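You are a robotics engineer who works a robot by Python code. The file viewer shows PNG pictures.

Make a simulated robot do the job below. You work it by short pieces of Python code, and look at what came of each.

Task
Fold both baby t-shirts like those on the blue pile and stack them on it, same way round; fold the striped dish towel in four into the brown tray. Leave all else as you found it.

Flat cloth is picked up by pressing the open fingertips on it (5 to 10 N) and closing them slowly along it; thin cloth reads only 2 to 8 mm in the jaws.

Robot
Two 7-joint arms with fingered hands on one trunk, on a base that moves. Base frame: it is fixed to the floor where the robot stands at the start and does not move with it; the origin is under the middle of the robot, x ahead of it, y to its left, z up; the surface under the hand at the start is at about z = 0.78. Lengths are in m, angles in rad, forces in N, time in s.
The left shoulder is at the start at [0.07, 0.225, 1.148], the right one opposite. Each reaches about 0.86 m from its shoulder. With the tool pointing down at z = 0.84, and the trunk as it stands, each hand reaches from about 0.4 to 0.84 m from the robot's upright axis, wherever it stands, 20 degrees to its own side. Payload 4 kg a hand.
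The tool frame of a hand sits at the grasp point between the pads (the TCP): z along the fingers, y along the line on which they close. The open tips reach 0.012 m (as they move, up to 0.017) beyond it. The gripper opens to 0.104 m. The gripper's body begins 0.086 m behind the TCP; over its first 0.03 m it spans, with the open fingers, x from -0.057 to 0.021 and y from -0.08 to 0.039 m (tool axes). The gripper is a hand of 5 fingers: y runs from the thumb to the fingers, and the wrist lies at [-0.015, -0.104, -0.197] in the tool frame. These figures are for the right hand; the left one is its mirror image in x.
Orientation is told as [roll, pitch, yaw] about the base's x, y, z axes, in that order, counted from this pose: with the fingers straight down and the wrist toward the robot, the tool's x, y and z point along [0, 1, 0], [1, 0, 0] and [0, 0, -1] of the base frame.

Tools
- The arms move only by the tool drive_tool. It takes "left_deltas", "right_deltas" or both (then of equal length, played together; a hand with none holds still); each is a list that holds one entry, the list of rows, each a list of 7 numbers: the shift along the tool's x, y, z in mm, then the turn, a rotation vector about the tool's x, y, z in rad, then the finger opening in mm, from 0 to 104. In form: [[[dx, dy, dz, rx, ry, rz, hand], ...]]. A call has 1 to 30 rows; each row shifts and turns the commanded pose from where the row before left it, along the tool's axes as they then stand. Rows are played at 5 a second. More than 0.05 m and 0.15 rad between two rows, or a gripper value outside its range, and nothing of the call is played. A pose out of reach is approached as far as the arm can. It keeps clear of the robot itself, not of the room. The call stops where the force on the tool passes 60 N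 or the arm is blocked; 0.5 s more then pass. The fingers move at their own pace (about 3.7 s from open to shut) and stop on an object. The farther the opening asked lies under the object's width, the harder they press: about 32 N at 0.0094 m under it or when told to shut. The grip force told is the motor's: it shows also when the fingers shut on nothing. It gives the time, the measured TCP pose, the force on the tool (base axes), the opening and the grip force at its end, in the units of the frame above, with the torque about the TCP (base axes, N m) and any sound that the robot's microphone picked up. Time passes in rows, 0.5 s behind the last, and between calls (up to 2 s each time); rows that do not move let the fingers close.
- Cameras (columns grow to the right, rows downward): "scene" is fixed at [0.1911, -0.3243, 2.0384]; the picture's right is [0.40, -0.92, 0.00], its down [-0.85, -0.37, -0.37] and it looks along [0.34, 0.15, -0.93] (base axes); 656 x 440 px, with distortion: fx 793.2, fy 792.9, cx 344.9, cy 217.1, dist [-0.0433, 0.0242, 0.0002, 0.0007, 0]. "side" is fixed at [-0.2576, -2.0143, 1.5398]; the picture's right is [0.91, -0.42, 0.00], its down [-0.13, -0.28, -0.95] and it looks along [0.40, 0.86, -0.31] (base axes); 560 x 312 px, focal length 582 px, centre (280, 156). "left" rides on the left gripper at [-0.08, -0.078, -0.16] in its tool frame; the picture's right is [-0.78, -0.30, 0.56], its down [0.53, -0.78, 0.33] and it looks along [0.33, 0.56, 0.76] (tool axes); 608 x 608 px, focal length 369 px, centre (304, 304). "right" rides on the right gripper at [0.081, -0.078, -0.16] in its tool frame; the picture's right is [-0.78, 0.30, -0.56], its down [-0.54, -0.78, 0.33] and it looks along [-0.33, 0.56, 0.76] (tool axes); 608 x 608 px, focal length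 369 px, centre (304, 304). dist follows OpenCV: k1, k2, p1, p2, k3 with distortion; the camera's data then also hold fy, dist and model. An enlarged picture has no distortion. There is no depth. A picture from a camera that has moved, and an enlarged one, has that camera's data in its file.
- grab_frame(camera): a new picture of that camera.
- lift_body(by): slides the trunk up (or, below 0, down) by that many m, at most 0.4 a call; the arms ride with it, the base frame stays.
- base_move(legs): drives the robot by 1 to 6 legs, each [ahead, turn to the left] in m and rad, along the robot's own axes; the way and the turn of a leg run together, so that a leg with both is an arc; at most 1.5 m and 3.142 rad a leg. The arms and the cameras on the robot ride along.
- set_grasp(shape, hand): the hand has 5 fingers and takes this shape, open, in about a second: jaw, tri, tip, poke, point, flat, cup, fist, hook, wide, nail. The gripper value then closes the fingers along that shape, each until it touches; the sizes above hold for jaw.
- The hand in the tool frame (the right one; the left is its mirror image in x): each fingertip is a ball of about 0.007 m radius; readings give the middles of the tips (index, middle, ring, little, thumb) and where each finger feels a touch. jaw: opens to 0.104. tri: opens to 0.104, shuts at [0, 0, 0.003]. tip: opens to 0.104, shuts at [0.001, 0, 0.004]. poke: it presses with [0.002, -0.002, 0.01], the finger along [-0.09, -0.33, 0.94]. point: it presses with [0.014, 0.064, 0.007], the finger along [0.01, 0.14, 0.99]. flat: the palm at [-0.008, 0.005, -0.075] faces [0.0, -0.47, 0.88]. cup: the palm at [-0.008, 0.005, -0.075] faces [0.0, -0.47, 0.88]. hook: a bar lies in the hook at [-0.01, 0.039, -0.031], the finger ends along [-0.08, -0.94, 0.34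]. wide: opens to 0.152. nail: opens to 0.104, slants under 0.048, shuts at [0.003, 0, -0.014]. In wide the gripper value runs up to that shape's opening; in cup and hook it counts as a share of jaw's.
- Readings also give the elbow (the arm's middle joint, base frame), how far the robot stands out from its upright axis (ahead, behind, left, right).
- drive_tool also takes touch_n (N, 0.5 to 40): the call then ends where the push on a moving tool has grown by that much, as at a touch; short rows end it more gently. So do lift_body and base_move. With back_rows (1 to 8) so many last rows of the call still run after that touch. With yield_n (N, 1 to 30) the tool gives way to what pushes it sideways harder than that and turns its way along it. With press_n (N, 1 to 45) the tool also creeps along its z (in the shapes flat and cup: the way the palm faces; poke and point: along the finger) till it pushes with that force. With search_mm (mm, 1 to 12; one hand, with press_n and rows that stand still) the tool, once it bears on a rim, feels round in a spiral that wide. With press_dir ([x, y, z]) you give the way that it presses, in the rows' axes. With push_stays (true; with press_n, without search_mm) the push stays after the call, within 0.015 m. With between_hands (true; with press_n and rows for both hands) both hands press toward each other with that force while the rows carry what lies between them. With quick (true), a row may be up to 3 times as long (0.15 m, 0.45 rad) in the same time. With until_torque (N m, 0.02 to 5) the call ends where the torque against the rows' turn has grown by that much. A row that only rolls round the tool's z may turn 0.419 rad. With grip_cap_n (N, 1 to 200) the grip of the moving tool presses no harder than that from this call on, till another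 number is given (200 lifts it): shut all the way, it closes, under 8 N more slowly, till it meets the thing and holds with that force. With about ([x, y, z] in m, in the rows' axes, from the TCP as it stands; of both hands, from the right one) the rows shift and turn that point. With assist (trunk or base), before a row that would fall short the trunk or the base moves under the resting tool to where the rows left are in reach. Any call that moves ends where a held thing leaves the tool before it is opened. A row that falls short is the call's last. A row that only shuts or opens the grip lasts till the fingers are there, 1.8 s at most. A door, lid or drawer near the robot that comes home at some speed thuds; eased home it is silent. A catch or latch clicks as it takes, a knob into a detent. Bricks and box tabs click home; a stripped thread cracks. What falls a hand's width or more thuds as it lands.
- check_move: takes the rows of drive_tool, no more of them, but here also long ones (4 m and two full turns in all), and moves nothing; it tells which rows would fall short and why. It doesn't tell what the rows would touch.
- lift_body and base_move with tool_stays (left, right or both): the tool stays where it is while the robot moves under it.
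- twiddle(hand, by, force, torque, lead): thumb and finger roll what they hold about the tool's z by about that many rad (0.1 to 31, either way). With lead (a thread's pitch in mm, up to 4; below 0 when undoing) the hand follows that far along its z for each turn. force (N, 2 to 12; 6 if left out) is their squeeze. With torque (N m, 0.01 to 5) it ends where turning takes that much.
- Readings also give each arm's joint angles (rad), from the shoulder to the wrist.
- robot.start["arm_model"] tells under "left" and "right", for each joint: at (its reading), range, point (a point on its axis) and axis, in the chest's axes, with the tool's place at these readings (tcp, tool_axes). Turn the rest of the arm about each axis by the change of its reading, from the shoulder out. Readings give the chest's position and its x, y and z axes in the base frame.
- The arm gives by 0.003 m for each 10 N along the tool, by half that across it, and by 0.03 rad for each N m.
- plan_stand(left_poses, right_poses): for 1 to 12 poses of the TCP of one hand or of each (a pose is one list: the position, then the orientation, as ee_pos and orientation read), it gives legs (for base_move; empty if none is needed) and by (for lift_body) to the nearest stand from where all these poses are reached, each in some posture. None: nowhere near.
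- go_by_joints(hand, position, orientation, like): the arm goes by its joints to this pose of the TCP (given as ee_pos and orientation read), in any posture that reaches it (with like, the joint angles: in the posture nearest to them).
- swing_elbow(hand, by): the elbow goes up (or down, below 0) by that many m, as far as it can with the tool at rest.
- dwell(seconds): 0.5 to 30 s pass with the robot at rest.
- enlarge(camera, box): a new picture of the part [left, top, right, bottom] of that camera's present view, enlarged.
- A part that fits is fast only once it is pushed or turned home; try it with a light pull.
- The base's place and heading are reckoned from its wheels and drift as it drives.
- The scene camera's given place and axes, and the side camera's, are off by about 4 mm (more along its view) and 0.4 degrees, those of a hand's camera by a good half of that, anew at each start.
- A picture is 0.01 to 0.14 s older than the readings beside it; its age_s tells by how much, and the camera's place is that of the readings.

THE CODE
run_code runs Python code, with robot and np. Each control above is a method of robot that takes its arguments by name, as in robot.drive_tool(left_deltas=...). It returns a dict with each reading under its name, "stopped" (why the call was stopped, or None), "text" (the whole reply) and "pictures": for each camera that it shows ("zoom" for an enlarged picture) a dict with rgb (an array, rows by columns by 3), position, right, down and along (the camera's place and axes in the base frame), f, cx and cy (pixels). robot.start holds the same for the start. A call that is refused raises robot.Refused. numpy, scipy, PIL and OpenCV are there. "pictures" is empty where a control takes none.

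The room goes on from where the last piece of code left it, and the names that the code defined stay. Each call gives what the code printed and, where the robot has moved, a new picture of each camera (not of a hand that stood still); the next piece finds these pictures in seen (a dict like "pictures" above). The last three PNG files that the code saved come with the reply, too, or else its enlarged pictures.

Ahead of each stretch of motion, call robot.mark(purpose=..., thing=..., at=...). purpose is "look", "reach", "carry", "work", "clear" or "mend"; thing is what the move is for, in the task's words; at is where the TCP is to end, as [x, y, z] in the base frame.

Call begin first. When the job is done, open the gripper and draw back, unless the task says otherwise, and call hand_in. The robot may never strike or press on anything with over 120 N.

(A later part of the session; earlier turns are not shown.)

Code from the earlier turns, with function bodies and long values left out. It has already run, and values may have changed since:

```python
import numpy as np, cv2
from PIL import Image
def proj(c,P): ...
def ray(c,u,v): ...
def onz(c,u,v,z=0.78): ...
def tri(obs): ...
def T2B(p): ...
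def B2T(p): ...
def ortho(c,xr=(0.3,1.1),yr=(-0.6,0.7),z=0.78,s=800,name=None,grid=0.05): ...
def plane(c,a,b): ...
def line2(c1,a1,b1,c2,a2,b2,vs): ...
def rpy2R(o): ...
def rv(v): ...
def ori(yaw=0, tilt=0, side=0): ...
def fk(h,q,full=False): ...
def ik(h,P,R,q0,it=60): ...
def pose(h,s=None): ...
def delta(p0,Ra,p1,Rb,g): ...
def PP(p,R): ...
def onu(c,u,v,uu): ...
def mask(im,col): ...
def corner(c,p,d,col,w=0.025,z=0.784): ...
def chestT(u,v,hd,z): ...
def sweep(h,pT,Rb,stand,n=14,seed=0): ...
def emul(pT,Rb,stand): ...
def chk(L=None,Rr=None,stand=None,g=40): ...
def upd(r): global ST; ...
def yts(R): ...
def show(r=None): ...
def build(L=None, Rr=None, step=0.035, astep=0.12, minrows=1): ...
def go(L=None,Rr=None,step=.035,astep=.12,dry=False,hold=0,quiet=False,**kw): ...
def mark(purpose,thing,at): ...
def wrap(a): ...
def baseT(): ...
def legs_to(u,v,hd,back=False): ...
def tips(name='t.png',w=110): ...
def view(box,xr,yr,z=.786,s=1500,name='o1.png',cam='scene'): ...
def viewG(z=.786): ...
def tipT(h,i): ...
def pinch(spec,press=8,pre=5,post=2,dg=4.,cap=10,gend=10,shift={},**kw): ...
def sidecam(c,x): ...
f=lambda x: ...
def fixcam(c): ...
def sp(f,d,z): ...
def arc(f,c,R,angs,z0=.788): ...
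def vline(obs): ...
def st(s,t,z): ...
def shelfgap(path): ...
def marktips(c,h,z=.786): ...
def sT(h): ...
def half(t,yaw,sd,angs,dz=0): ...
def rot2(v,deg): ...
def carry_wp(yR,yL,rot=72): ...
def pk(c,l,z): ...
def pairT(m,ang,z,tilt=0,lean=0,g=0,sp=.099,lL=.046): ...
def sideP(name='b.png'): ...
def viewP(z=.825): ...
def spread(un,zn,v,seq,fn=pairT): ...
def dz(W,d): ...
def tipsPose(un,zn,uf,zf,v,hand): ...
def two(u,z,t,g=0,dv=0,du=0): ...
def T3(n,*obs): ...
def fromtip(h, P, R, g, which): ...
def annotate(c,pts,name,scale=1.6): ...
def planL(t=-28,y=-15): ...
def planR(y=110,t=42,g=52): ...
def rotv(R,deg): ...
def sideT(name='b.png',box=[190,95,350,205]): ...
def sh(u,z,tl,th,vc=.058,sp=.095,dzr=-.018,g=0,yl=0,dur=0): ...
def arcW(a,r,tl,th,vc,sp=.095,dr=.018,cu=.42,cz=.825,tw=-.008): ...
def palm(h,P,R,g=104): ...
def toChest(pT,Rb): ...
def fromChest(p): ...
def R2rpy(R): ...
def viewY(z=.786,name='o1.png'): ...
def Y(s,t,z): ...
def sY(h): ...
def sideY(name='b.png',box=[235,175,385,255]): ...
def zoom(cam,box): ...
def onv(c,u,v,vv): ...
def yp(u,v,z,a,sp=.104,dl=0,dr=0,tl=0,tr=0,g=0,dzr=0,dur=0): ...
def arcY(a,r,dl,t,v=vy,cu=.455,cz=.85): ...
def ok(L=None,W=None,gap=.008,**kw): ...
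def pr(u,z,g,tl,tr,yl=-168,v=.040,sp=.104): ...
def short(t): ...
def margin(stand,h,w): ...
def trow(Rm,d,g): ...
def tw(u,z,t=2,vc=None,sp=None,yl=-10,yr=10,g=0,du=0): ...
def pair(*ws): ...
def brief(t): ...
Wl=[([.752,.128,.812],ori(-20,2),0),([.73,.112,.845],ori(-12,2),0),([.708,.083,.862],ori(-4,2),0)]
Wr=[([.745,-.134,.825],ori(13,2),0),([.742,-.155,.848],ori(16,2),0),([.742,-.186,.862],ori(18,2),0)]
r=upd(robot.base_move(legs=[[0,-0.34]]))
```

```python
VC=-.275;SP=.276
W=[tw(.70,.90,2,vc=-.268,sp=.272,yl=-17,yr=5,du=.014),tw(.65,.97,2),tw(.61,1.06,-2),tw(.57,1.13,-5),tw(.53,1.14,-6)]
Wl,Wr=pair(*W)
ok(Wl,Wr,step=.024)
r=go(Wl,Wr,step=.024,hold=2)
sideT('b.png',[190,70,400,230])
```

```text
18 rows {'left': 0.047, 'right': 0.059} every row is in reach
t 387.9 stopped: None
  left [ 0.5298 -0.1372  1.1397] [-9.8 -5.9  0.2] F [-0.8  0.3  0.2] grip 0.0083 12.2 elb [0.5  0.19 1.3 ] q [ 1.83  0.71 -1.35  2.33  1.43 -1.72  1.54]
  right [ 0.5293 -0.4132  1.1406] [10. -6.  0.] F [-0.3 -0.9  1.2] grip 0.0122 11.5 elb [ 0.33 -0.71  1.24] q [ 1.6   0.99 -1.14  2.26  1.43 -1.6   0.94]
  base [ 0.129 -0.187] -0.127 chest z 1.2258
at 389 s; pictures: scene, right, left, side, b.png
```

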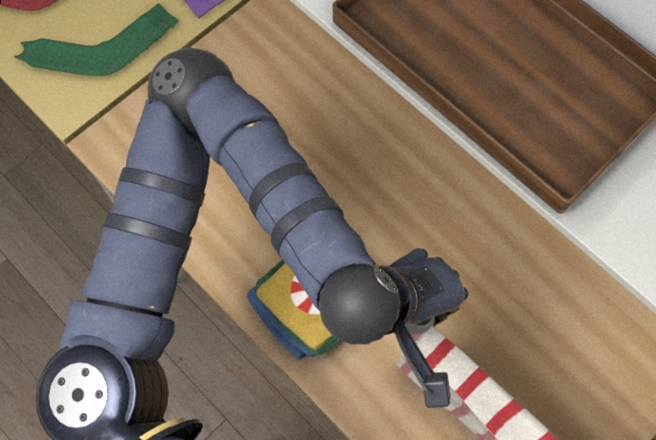

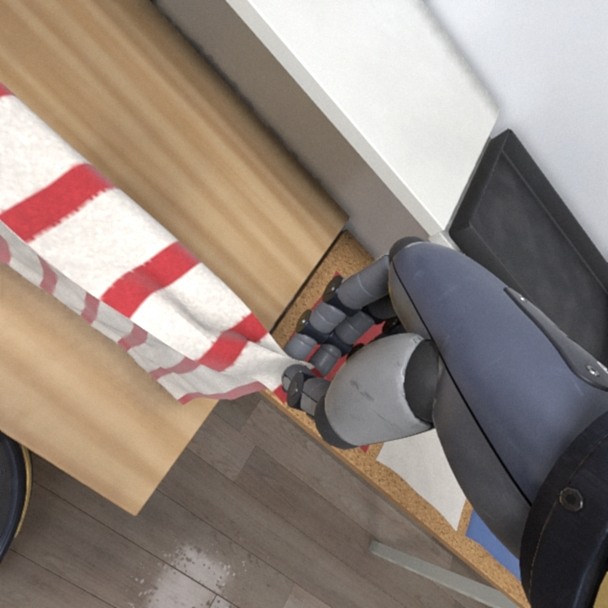

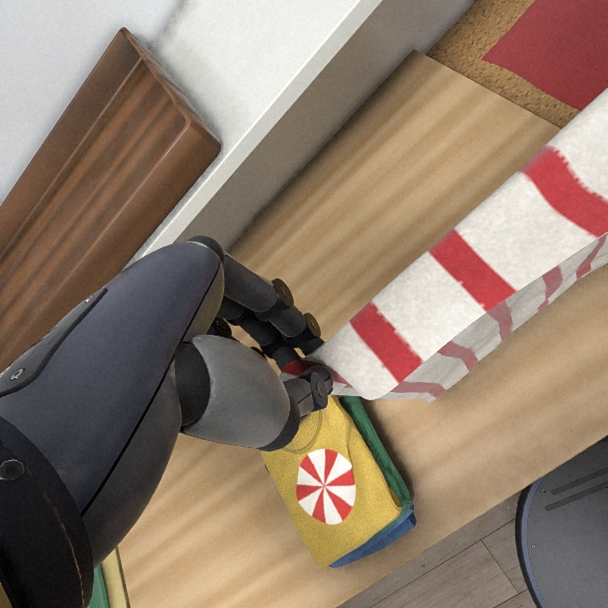

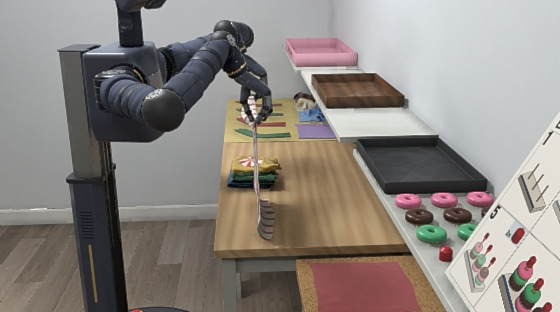

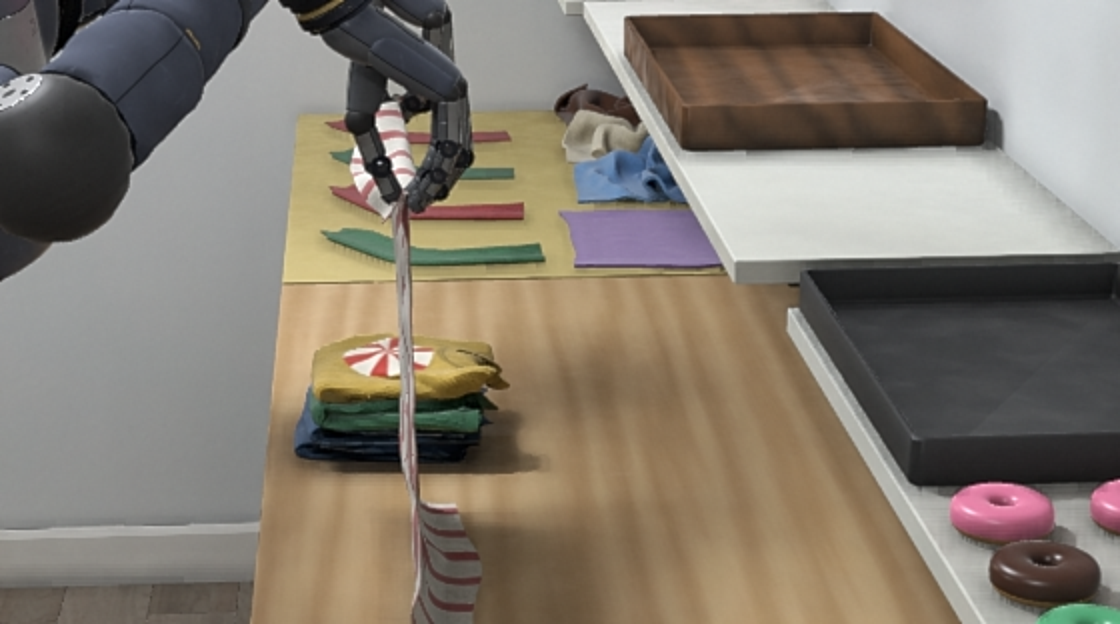

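```python
s3=zoom('side',[215,190,315,250]);Image.fromarray(s3['rgb']).save('a.png');print(s3['rgb'].shape)
Image.fromarray(s3['rgb']).resize((1120,624),Image.BICUBIC).save('a.png')
cr=zoom('right',[0,200,304,504]);cl=zoom('left',[304,180,608,484])
Image.fromarray(np.hstack([cl['rgb'],cr['rgb']])).save('t.png')
```

```text
(312, 560, 3)
at 389 s; pictures: a.png, t.png
```

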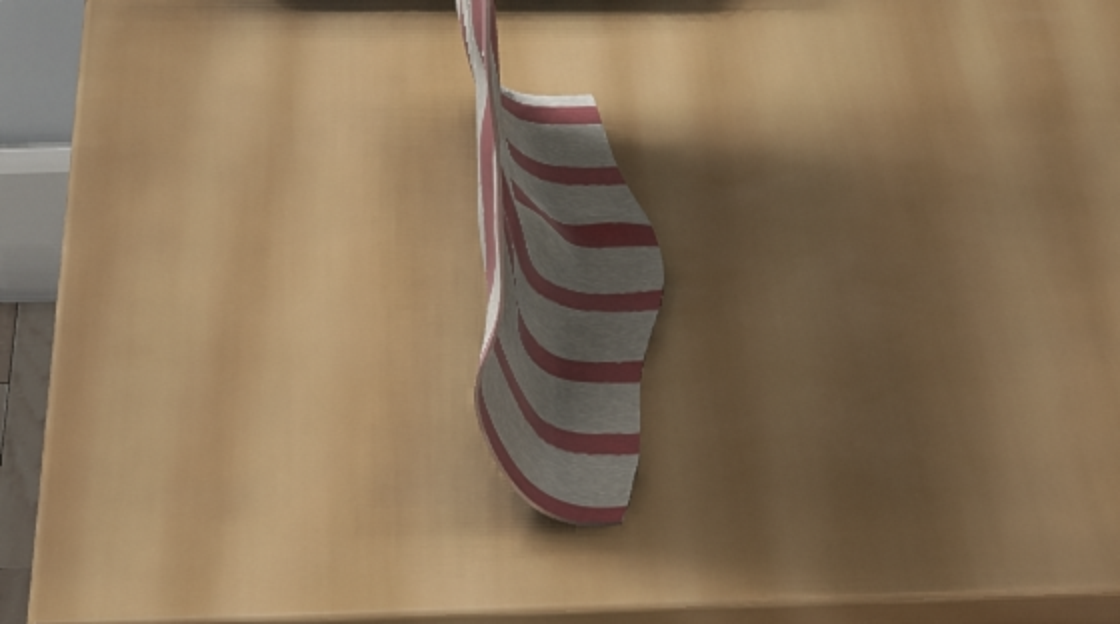

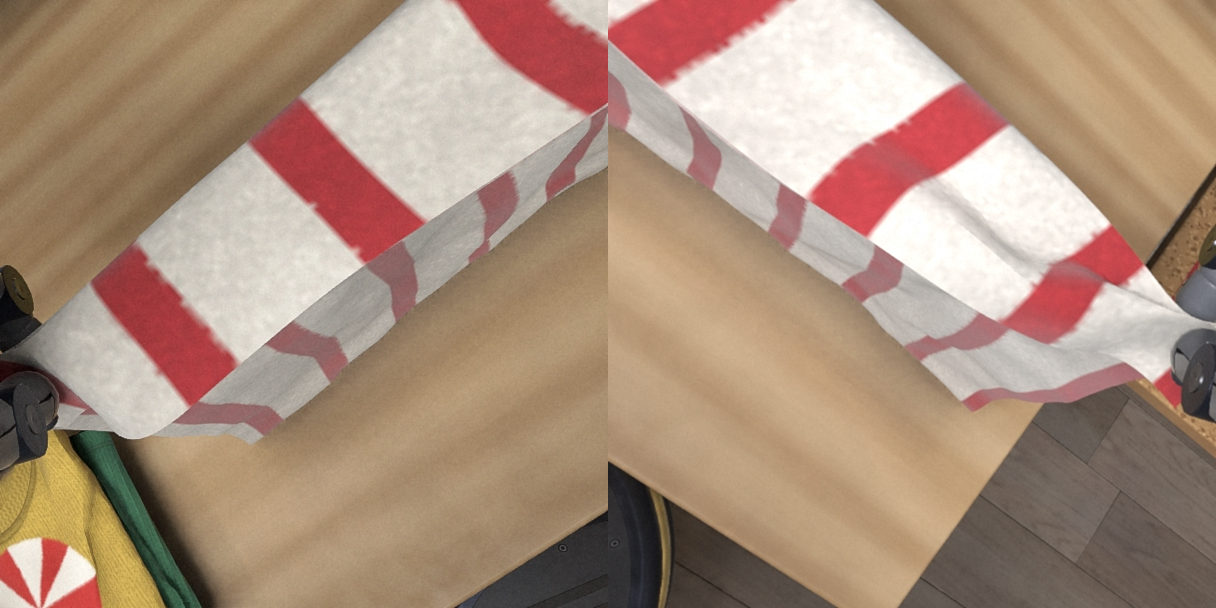

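```python
for n,(x,y) in {'BL':(593,95),'BR':(622,522),'mid':(664,275),'s2':(620,175),'s5':(640,370)}.items():
    print(n,B2T(onz(s3,x/2,y/2,.782)).round(3))
# right edge profile in plane v=vR
def onv(c,x,y,v):
    d=B2T(ray(c,x,y));p=B2T(c['position']);return p+d*(v-p[1])/d[1]
vR=B2T(onz(s3,622/2,522/2,.782))[1]
P=[onv(s3,x/2,y/2,vR) for x,y in[(622,522),(570,523),(525,503),(490,450),(476,400),(482,360),(497,320)]]
print(np.round(P,3));print(np.cumsum(np.linalg.norm(np.diff(P,axis=0),axis=1)))
```

```text
BL [ 0.581 -0.122  0.782]
BR [ 0.577 -0.434  0.782]
mid [ 0.597 -0.267  0.782]
s2 [ 0.587 -0.189  0.782]
s5 [ 0.587 -0.335  0.782]
[[ 0.577 -0.434  0.782]
 [ 0.563 -0.434  0.782]
 [ 0.55  -0.434  0.789]
 [ 0.541 -0.434  0.805]
 [ 0.537 -0.434  0.821]
 [ 0.539 -0.434  0.833]
 [ 0.544 -0.434  0.845]]
[0.01446704 0.02849722 0.04748985 0.06319238 0.07534954 0.08799657]
at 389 s; pictures: none, as the robot has not moved
```

```python
def pp(u,v,z,a,sp=.172,dl=20,dr=20,t=2,g=0,tl=None):
    # parallel pair whose forward direction is a (deg); left hand on the left
    l=rot2([0,sp/2],a)
    return ([u+l[0],v+l[1],z],ori(a-dl,t if tl is None else tl),g),([u-l[0],v-l[1],z],ori(a+dr,t),g)
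for a in(0,15,25):
  for hd in(-.127,-.35,-.55):
    C=(.61,-.275)
    W=[tw(.55,.90),pp(*C,.88,(a-90)/2,sp=.24,dl=12,dr=12),pp(*C,.86,a-90),pp(*C,.79,a-90),pp(C[0]-.02,C[1],1.0,a-90),pp(C[0]-.02,C[1],1.03,a-60)]
    print(a,hd,brief(chk(*pair(*W),stand=(.129,-.187,hd,1.2256))))
```

```text
0 -0.127 OK
0 -0.35 left hand would fall short: row 1 (row 1: joint 4 at its end (1 is at the shoulder); short by 0.149 m and 0.14 rad; another postur
0 -0.55 left hand would fall short: row 1, 2 (row 1: joint 4 at its end (1 is at the shoulder); short by 0.217 m and 0.332 rad; another po
15 -0.127 OK
15 -0.35 left hand would fall short: row 1 (row 1: joint 4 at its end (1 is at the shoulder); short by 0.149 m and 0.14 rad; another postur
15 -0.55 left hand would fall short: row 1, 2 (row 1: joint 4 at its end (1 is at the shoulder); short by 0.217 m and 0.332 rad; another po
25 -0.127 OK
25 -0.35 left hand would fall short: row 1 (row 1: joint 4 at its end (1 is at the shoulder); short by 0.149 m and 0.14 rad; another postur
25 -0.55 left hand would fall short: row 1, 2 (row 1: joint 4 at its end (1 is at the shoulder); short by 0.217 m and 0.332 rad; another po
at 389 s; pictures: scene, side
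```

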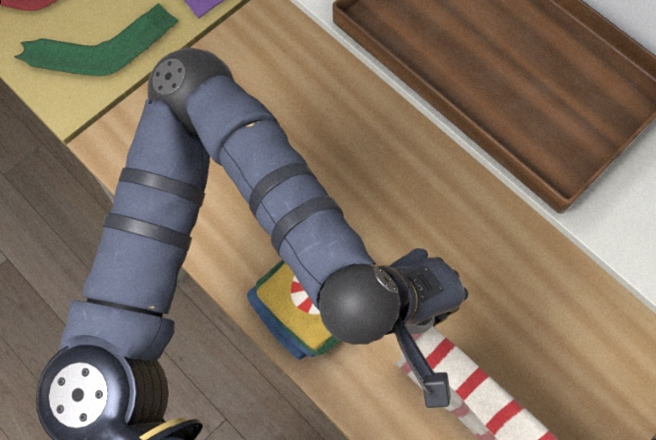

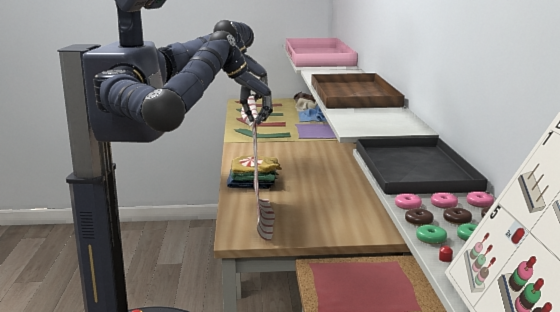

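```python
for u0 in(.47,.48,.49):
    for t in(-10,-18,-25):
        W=[tw(u0+.01,1.185,t),tw(u0-.012,1.19,t),tw(u0+.012,1.16,t),tw(u0+.06,1.115,t*.7),tw(u0+.14,1.035,t*.3),tw(u0+.22,.955,4),tw(u0+.14,.915,0),tw(u0+.08,.84,-6),tw(u0+.065,.80,-4)]
        print(u0,t,brief(chk(*pair(*W))))
for Cu in(.58,.59,.60):
  for dl,dr in((20,20),(10,30),(5,28),(0,35),(10,20)):
    C=(Cu,-.277)
    k=dict(dl=dl,dr=dr)
    W=[tw(.55,.90),pp(*C,.88,-45,sp=.24,dl=12,dr=12),pp(*C,.83,-90,**k),pp(*C,.79,-90,**k),pp(C[0]-.02,C[1],.90,-80,**k),pp(C[0]-.02,C[1],1.0,-60,**k),pp(C[0],C[1],1.1,-30,**k),pp(C[0]+.02,C[1]+.05,1.2,0)]
    rows,path=build(*pair(*W))
    print(Cu,dl,dr,shelfgap(path),brief(chk(*pair(*W))))
```

```text
0.47 -10 OK
0.47 -18 OK
0.47 -25 OK
0.48 -10 OK
0.48 -18 OK
0.48 -25 OK
0.49 -10 OK
0.49 -18 OK
0.49 -25 OK
0.58 20 20 {'left': 0.022, 'right': 0.127} OK
0.58 10 30 {'left': 0.036, 'right': 0.127} OK
0.58 5 28 {'left': 0.042, 'right': 0.127} OK
0.58 0 35 {'left': 0.049, 'right': 0.127} OK
0.58 10 20 {'left': 0.036, 'right': 0.127} OK
0.59 20 20 {'left': 0.012, 'right': 0.119} OK
0.59 10 30 {'left': 0.03, 'right': 0.119} OK
0.59 5 28 {'left': 0.036, 'right': 0.119} OK
0.59 0 35 {'left': 0.042, 'right': 0.119} OK
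0.59 10 20 {'left': 0.03, 'right': 0.119} OK
0.6 20 20 {'left': 0.003, 'right': 0.111} OK
0.6 10 30 {'left': 0.021, 'right': 0.111} OK
0.6 5 28 {'left': 0.03, 'right': 0.111} OK
0.6 0 35 {'left': 0.035, 'right': 0.11} OK
0.6 10 20 {'left': 0.021, 'right': 0.111} OK
at 389 s; pictures: scene, side
```

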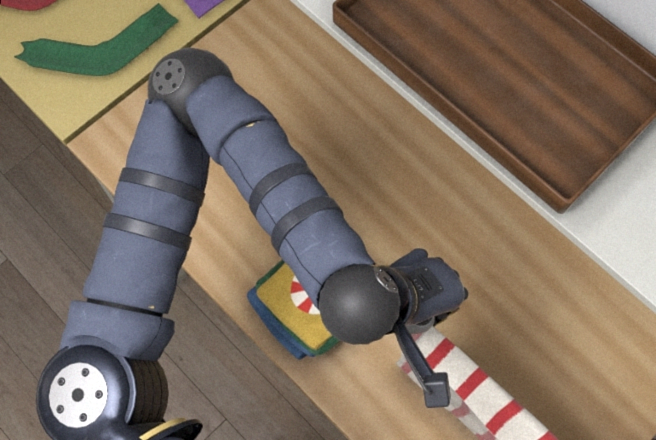

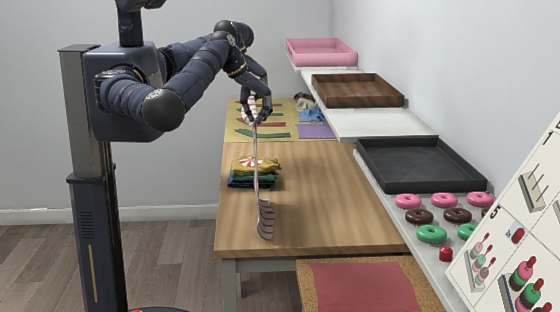

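```python
mark('work','striped dish towel',[.54,-.277,.80])
VC=-.277;SP=.278
W=[tw(.505,1.175,-10),tw(.468,1.185,-14)]
Wl,Wr=pair(*W)
ok(Wl,Wr,step=.016)
r=go(Wl,Wr,step=.016,hold=3)
s3=sideT('b.png',[130,70,400,260])
s4=zoom('side',[195,180,315,250]);Image.fromarray(s4['rgb']).resize((1120,624),Image.BICUBIC).save('a.png')
```

```text
6 rows {'left': 0.174, 'right': 0.175} every row is in reach
t 390.9 stopped: None
  left [ 0.4681 -0.1375  1.1858] [-10.2 -14.2  -0.1] F [-1.  -0.9  0.3] grip 0.0083 12.5 elb [0.49 0.18 1.34] q [ 2.    0.66 -1.29  2.3   1.79 -1.76  1.61]
  right [ 0.4678 -0.4155  1.1849] [  9.9 -13.9   0. ] F [ 1.  -0.7 -0.5] grip 0.0119 11.8 elb [ 0.33 -0.7   1.27] q [ 1.73  0.97 -1.05  2.26  1.72 -1.79  1.01]
  base [ 0.129 -0.187] -0.127 chest z 1.2245
at 392 s; pictures: scene, right, left, side, b.png, a.png
```

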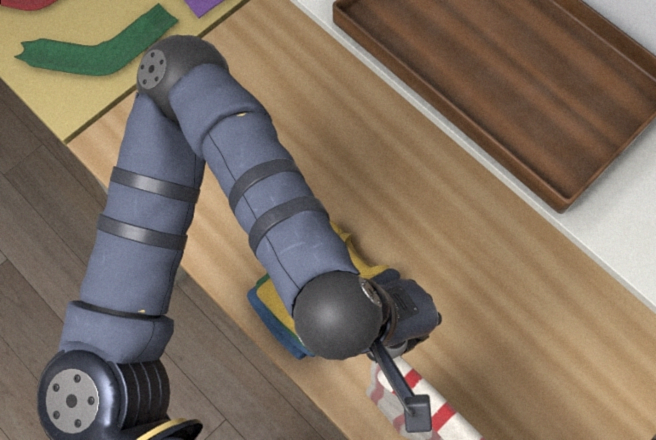

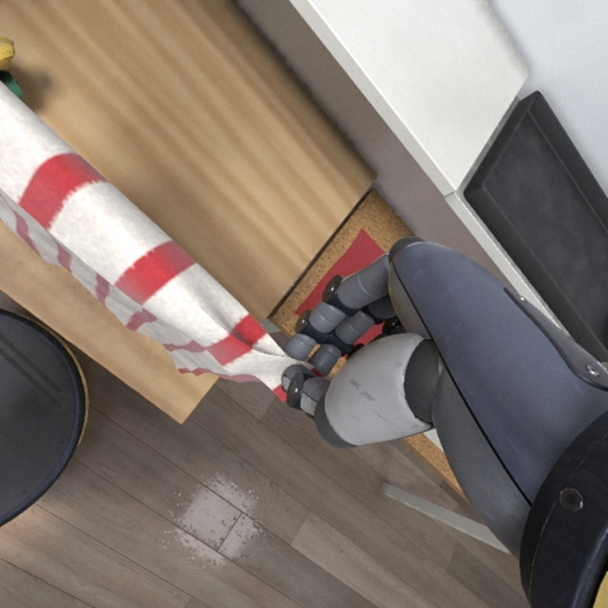

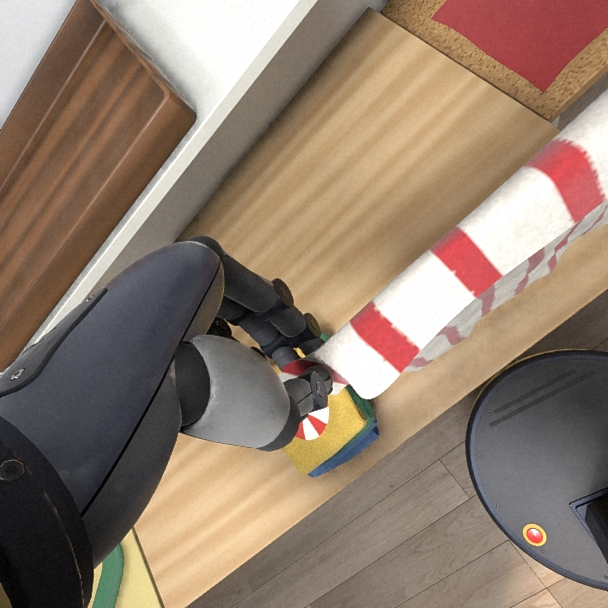

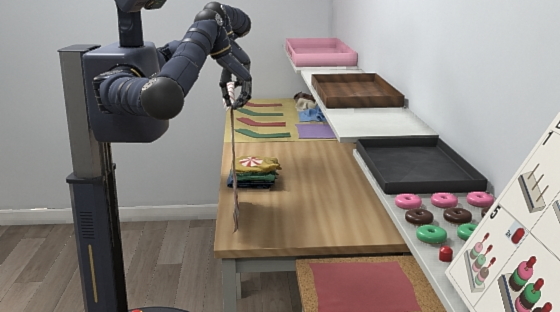

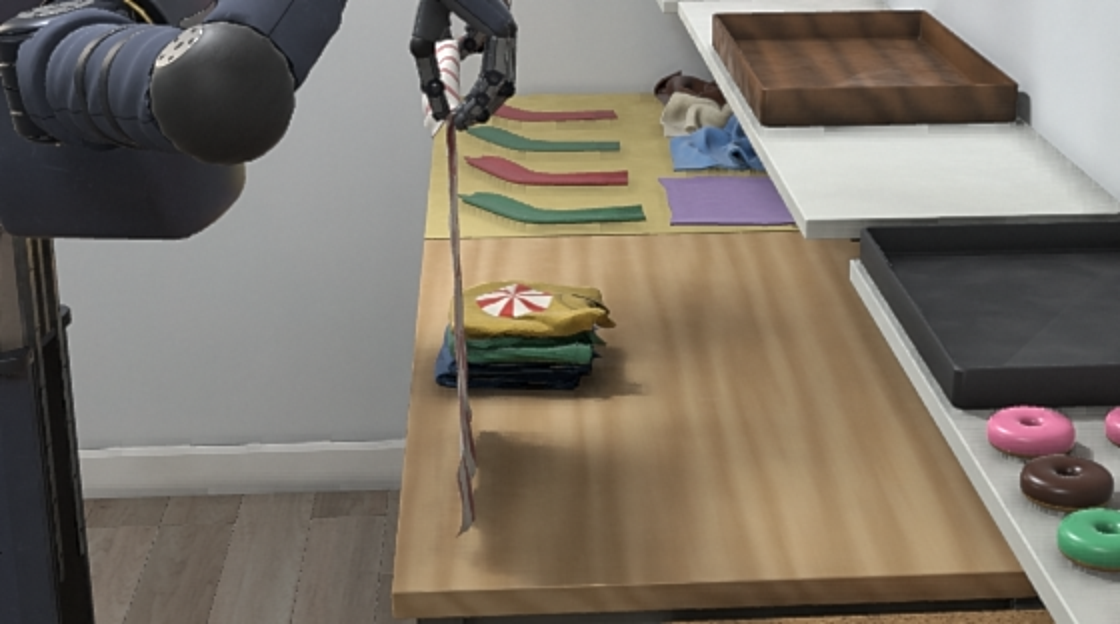

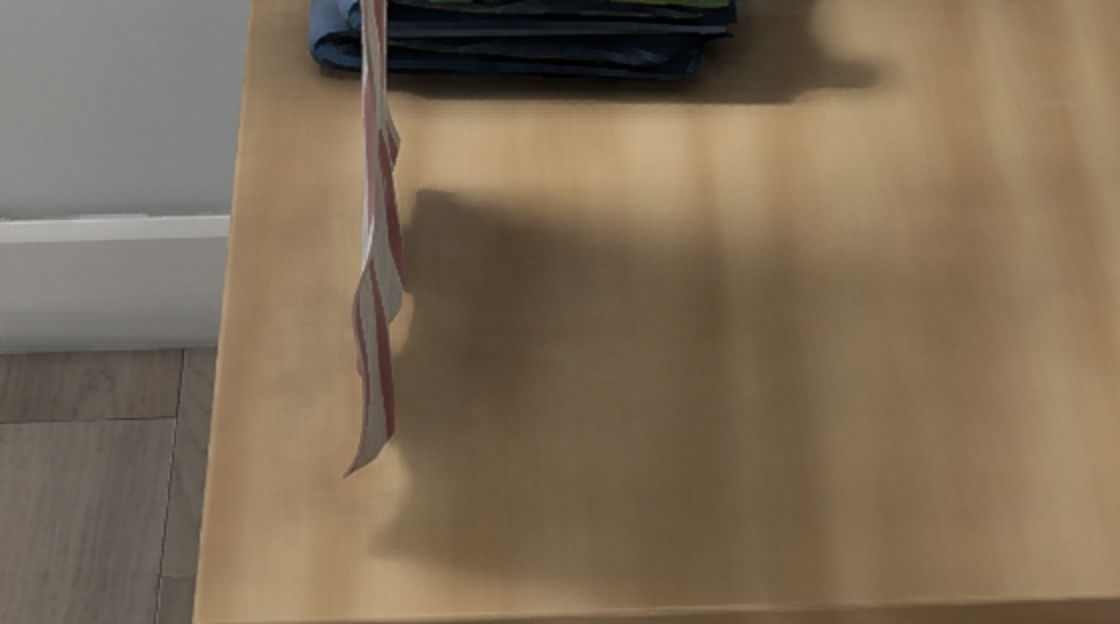

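```python
print(onv(s4,343/2,478/2,-.436).round(3),onv(s4,395/2,432/2,-.38).round(3),onv(s4,398/2,150/2,-.122).round(3))
W=[tw(.495,1.173,-11),tw(.54,1.138,-7),tw(.61,1.066,-2),tw(.70,.976,4)]
Wl,Wr=pair(*W)
ok(Wl,Wr,step=.02)
r=go(Wl,Wr,step=.02)
s4=zoom('side',[195,150,345,250]);Image.fromarray(s4['rgb']).resize((1120,624),Image.BICUBIC).save('a.png')
```

```text
[ 0.462 -0.436  0.808] [ 0.477 -0.38   0.797] [ 0.475 -0.122  0.794]
18 rows {'left': 0.014, 'right': 0.014} every row is in reach
t 396.6 stopped: None
  left [ 0.6998 -0.1388  0.9756] [-10.1   4.   -0.4] F [-1.   0.4 -0.8] grip 0.0083 12.6 elb [0.51 0.19 1.21] q [ 1.5   0.72 -1.68  1.96  0.76 -1.23  1.37]
  right [ 0.6998 -0.4156  0.9753] [10.   3.7 -0.1] F [-0.1 -2.1  2.1] grip 0.0119 12.3 elb [ 0.37 -0.67  1.16] q [ 1.26  0.8  -1.35  1.81  0.88 -1.08  0.79]
  base [ 0.129 -0.187] -0.127 chest z 1.2257
at 397 s; pictures: scene, right, left, side, a.png
```

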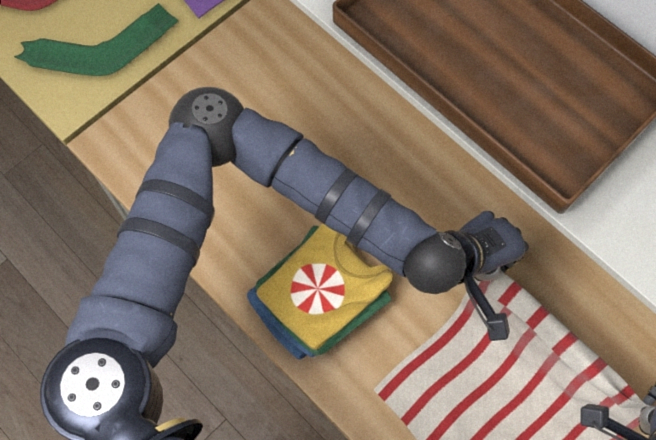

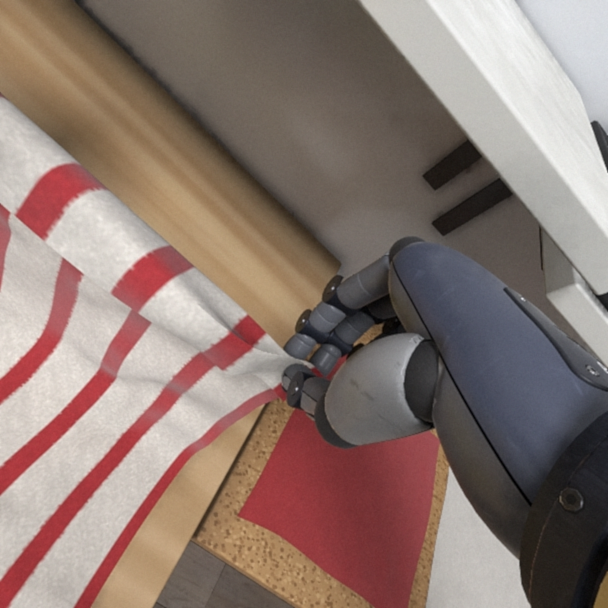

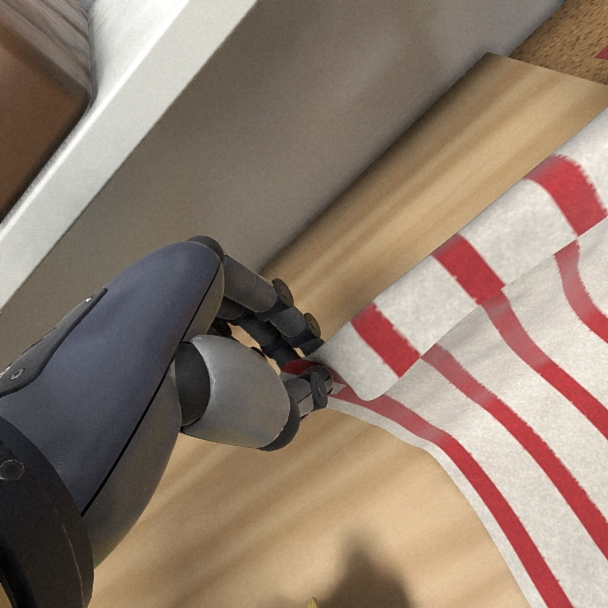

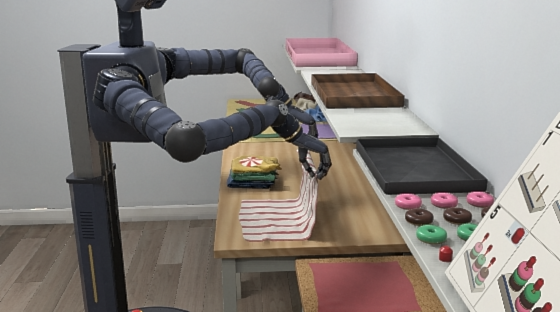

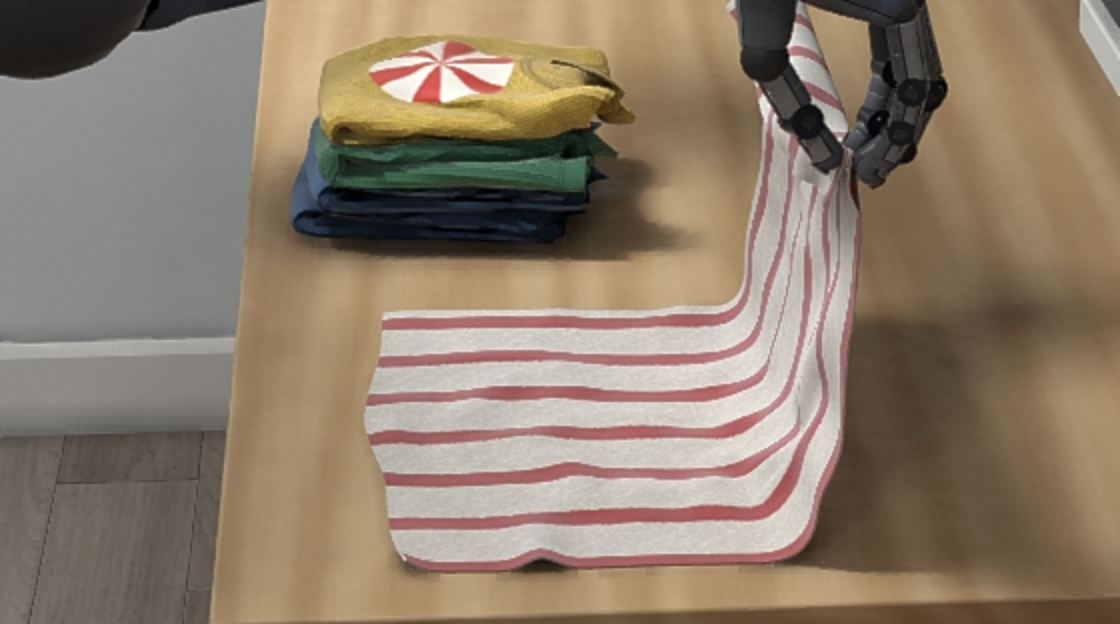

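```python
c=zoom('scene',[330,240,630,440]);a=ortho(c,(0.44,0.76),(-0.47,-0.07),z=.782,s=2400,grid=.02,name='a.png')
cl=fixcam(robot.grab_frame(camera='left')['pictures']['left']);cr=fixcam(robot.grab_frame(camera='right')['pictures']['right'])
b1=ortho(cl,(0.44,0.76),(-0.28,-0.07),z=.782,s=2400,grid=.02);b2=ortho(cr,(0.44,0.76),(-0.50,-0.28),z=.782,s=2400,grid=.02)
Image.fromarray(np.hstack([b1,b2])).save('b.png')
for n,(x,y) in {'BL':(383,313),'s2':(379,364),'s3':(367,402),'s4':(369,438),'s5':(385,480),'s6':(388,523),'BR':(403,562),'foldL':(735,305),'foldR':(790,558)}.items():
    print(n,B2T(onz(s4,x/2,y/2,.782)).round(3))
vR=-.44
P=[onv(s4,x/2,y/2,vR) for x,y in[(403,556),(425,570),(500,568),(545,557),(575,566),(780,560),(808,540),(822,495),(842,440),(848,340),(860,220),(848,150)]]
print(np.round(P,3));print(np.cumsum(np.linalg.norm(np.diff(P,axis=0),axis=1)))
```

```text
BL [ 0.491 -0.124  0.782]
s2 [ 0.489 -0.194  0.782]
s3 [ 0.483 -0.243  0.782]
s4 [ 0.485 -0.287  0.782]
s5 [ 0.493 -0.337  0.782]
s6 [ 0.495 -0.385  0.782]
BR [ 0.502 -0.427  0.782]
foldL [ 0.682 -0.127  0.782]
foldR [ 0.681 -0.437  0.782]
[[ 0.502 -0.44   0.791]
 [ 0.512 -0.44   0.784]
 [ 0.547 -0.44   0.783]
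 [ 0.567 -0.44   0.788]
 [ 0.581 -0.44   0.783]
 [ 0.676 -0.44   0.783]
 [ 0.689 -0.44   0.793]
 [ 0.696 -0.44   0.815]
 [ 0.705 -0.44   0.842]
 [ 0.707 -0.44   0.892]
 [ 0.712 -0.44   0.95 ]
 [ 0.706 -0.44   0.984]]
[0.01242636 0.04698679 0.06838992 0.08308733 0.1781478  0.1943582
 0.21784504 0.24664099 0.29621926 0.35459885 0.3887029 ]
at 397 s; pictures: a.png, b.png
```

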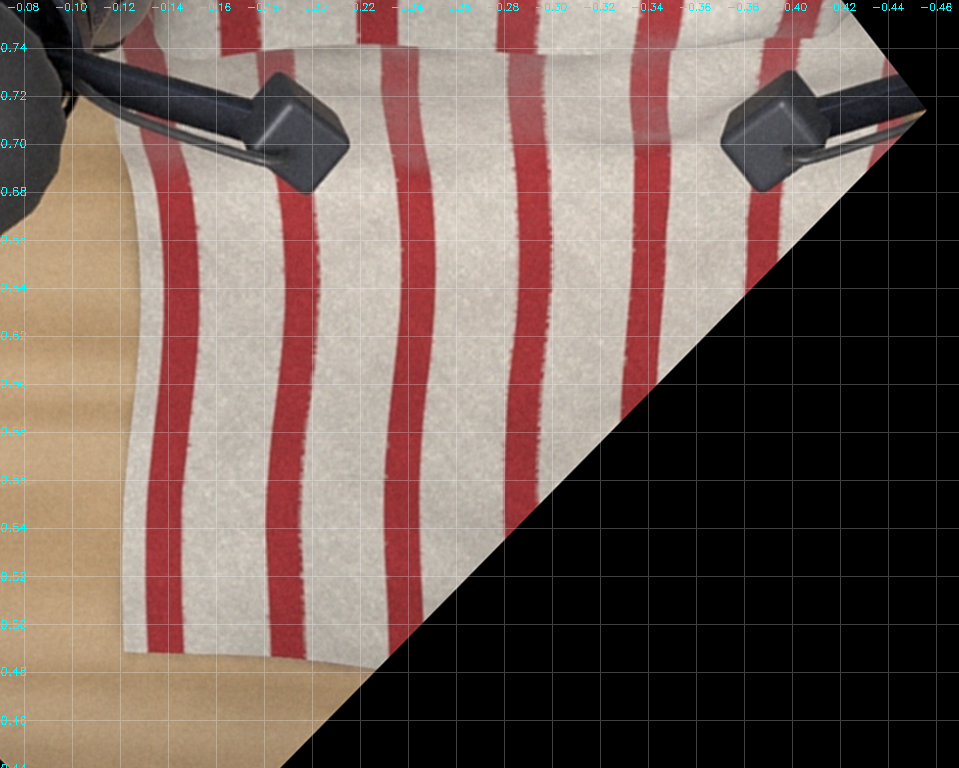

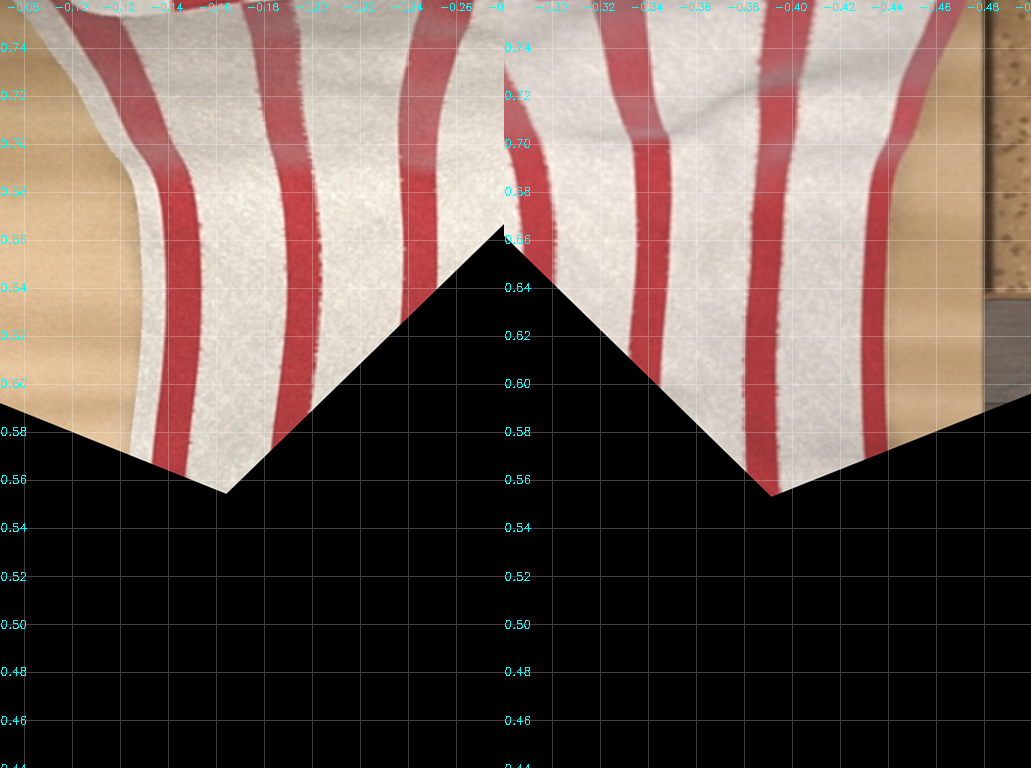

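```python
VC=-.280;SP=.281
k=dict(du=-.002)
W=[tw(.694,.948,2,**k),tw(.66,.937,-1,**k),tw(.617,.914,-4,**k),tw(.582,.878,-7,**k),tw(.562,.842,-8,**k)]
Wl,Wr=pair(*W)
ok(Wl,Wr,step=.018)
r=go(Wl,Wr,step=.018)
s4=zoom('side',[215,165,335,250]);Image.fromarray(s4['rgb']).resize((1120,624),Image.BICUBIC).save('a.png')
c=zoom('scene',[330,240,630,440]);a=ortho(c,(0.44,0.76),(-0.47,-0.07),z=.782,s=2400,grid=.02,name='b.png')
```

```text
13 rows {'left': 0.024, 'right': 0.022} every row is in reach
t 401.1 stopped: None
  left [ 0.5609 -0.139   0.842 ] [-9.8 -8.   0.3] F [-0.4 -2.1  0. ] grip 0.0083 11.9 elb [0.5  0.19 1.14] q [ 1.26  0.68 -1.84  2.13  0.58 -1.32  1.62]
  right [ 0.5644 -0.4201  0.8414] [10.2 -7.8 -0.1] F [-0.5 -0.4  1.6] grip 0.0119 11.8 elb [ 0.31 -0.69  1.12] q [ 1.01  0.94 -1.49  2.04  0.69 -1.07  0.96]
  base [ 0.129 -0.187] -0.127 chest z 1.2246
at 401 s; pictures: scene, right, left, side, a.png, b.png
```

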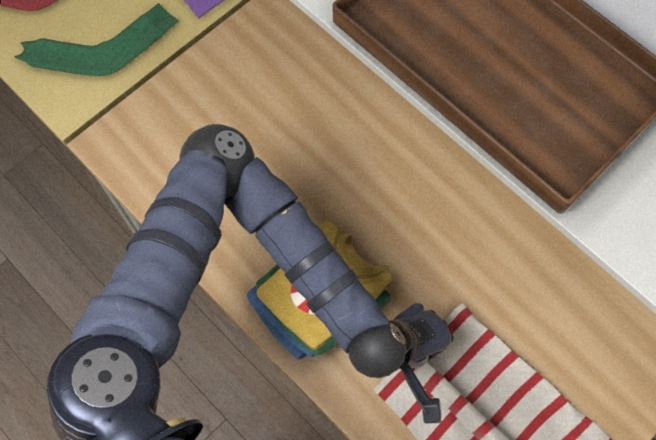

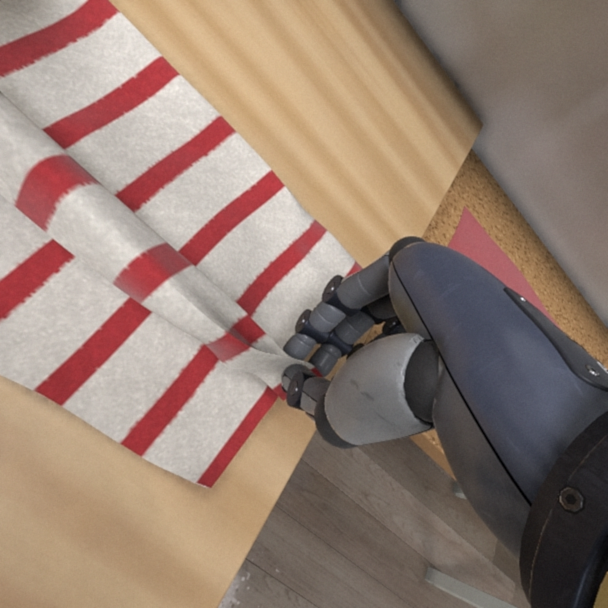

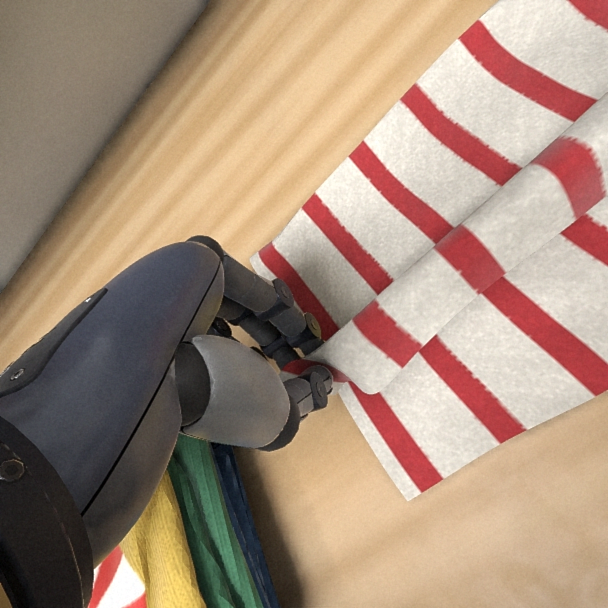

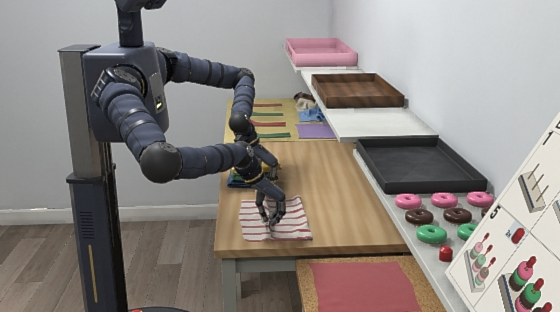

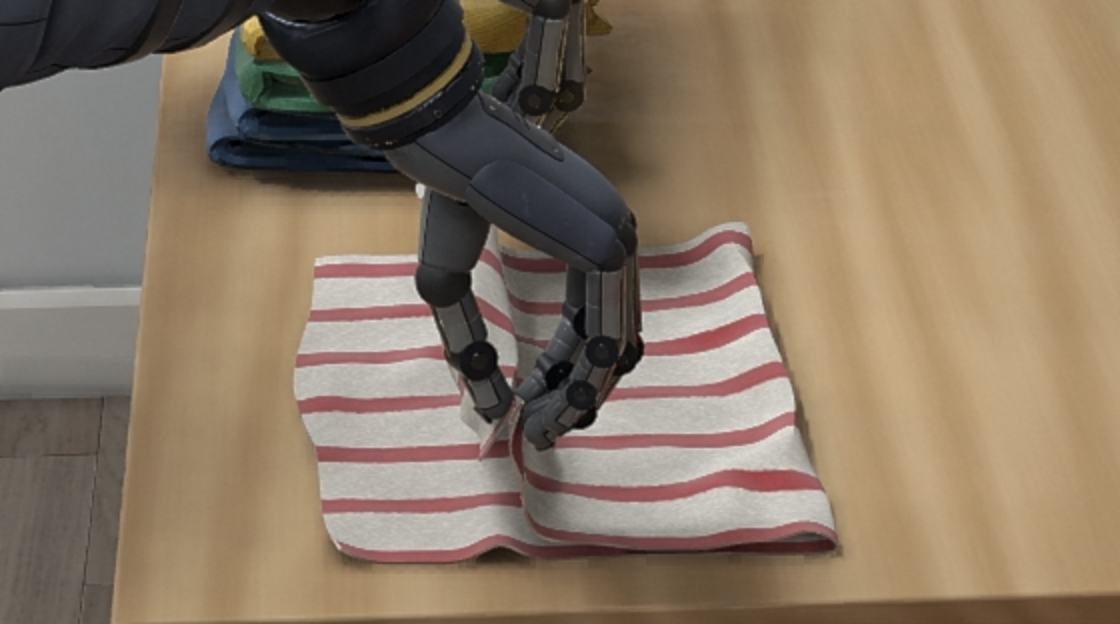

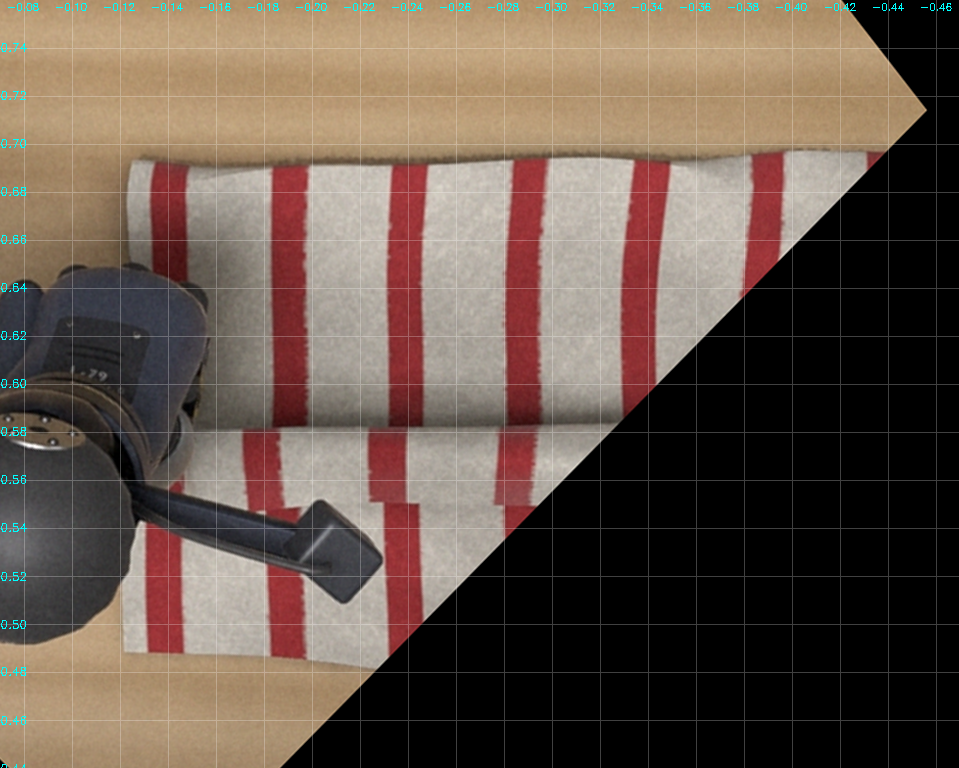

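```python
s5=zoom('side',[235,205,325,250]);Image.fromarray(s5['rgb']).resize((1120,624),Image.BICUBIC).save('a.png')
def plen(c,pts,v):
    P=np.array([onv(c,x/2,y/2,v) for x,y in pts]);return P.round(3),np.linalg.norm(np.diff(P,axis=0),axis=1).sum().round(4)
print(plen(s4,[(338,543),(360,559),(450,560),(500,546),(530,555),(835,552),(839,543)],-.438))
print(plen(s4,[(839,543),(828,532),(790,537),(720,549),(600,548),(555,540),(530,520),(522,470),(512,440),(522,403),(514,399),(481,458)],-.438))
cl=fixcam(robot.grab_frame(camera='left')['pictures']['left']);cr=fixcam(robot.grab_frame(camera='right')['pictures']['right'])
b1=ortho(cl,(0.44,0.76),(-0.28,-0.07),z=.782,s=2400,grid=.02);b2=ortho(cr,(0.44,0.76),(-0.50,-0.28),z=.782,s=2400,grid=.02)
Image.fromarray(np.hstack([b1,b2])).save('b.png')
```

```text
(array([[ 0.502, -0.438,  0.791],
       [ 0.51 , -0.438,  0.783],
       [ 0.545, -0.438,  0.782],
       [ 0.565, -0.438,  0.787],
       [ 0.577, -0.438,  0.783],
       [ 0.697, -0.438,  0.78 ],
       [ 0.699, -0.438,  0.783]]), np.float64(0.204))
(array([[ 0.699, -0.438,  0.783],
       [ 0.695, -0.438,  0.788],
       [ 0.679, -0.438,  0.787],
       [ 0.652, -0.438,  0.783],
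       [ 0.604, -0.438,  0.785],
       [ 0.587, -0.438,  0.789],
       [ 0.577, -0.438,  0.798],
       [ 0.574, -0.438,  0.82 ],
       [ 0.571, -0.438,  0.832],
       [ 0.575, -0.438,  0.848],
       [ 0.572, -0.438,  0.85 ],
       [ 0.558, -0.438,  0.825]]), np.float64(0.2114))
at 401 s; pictures: a.png, b.png
```

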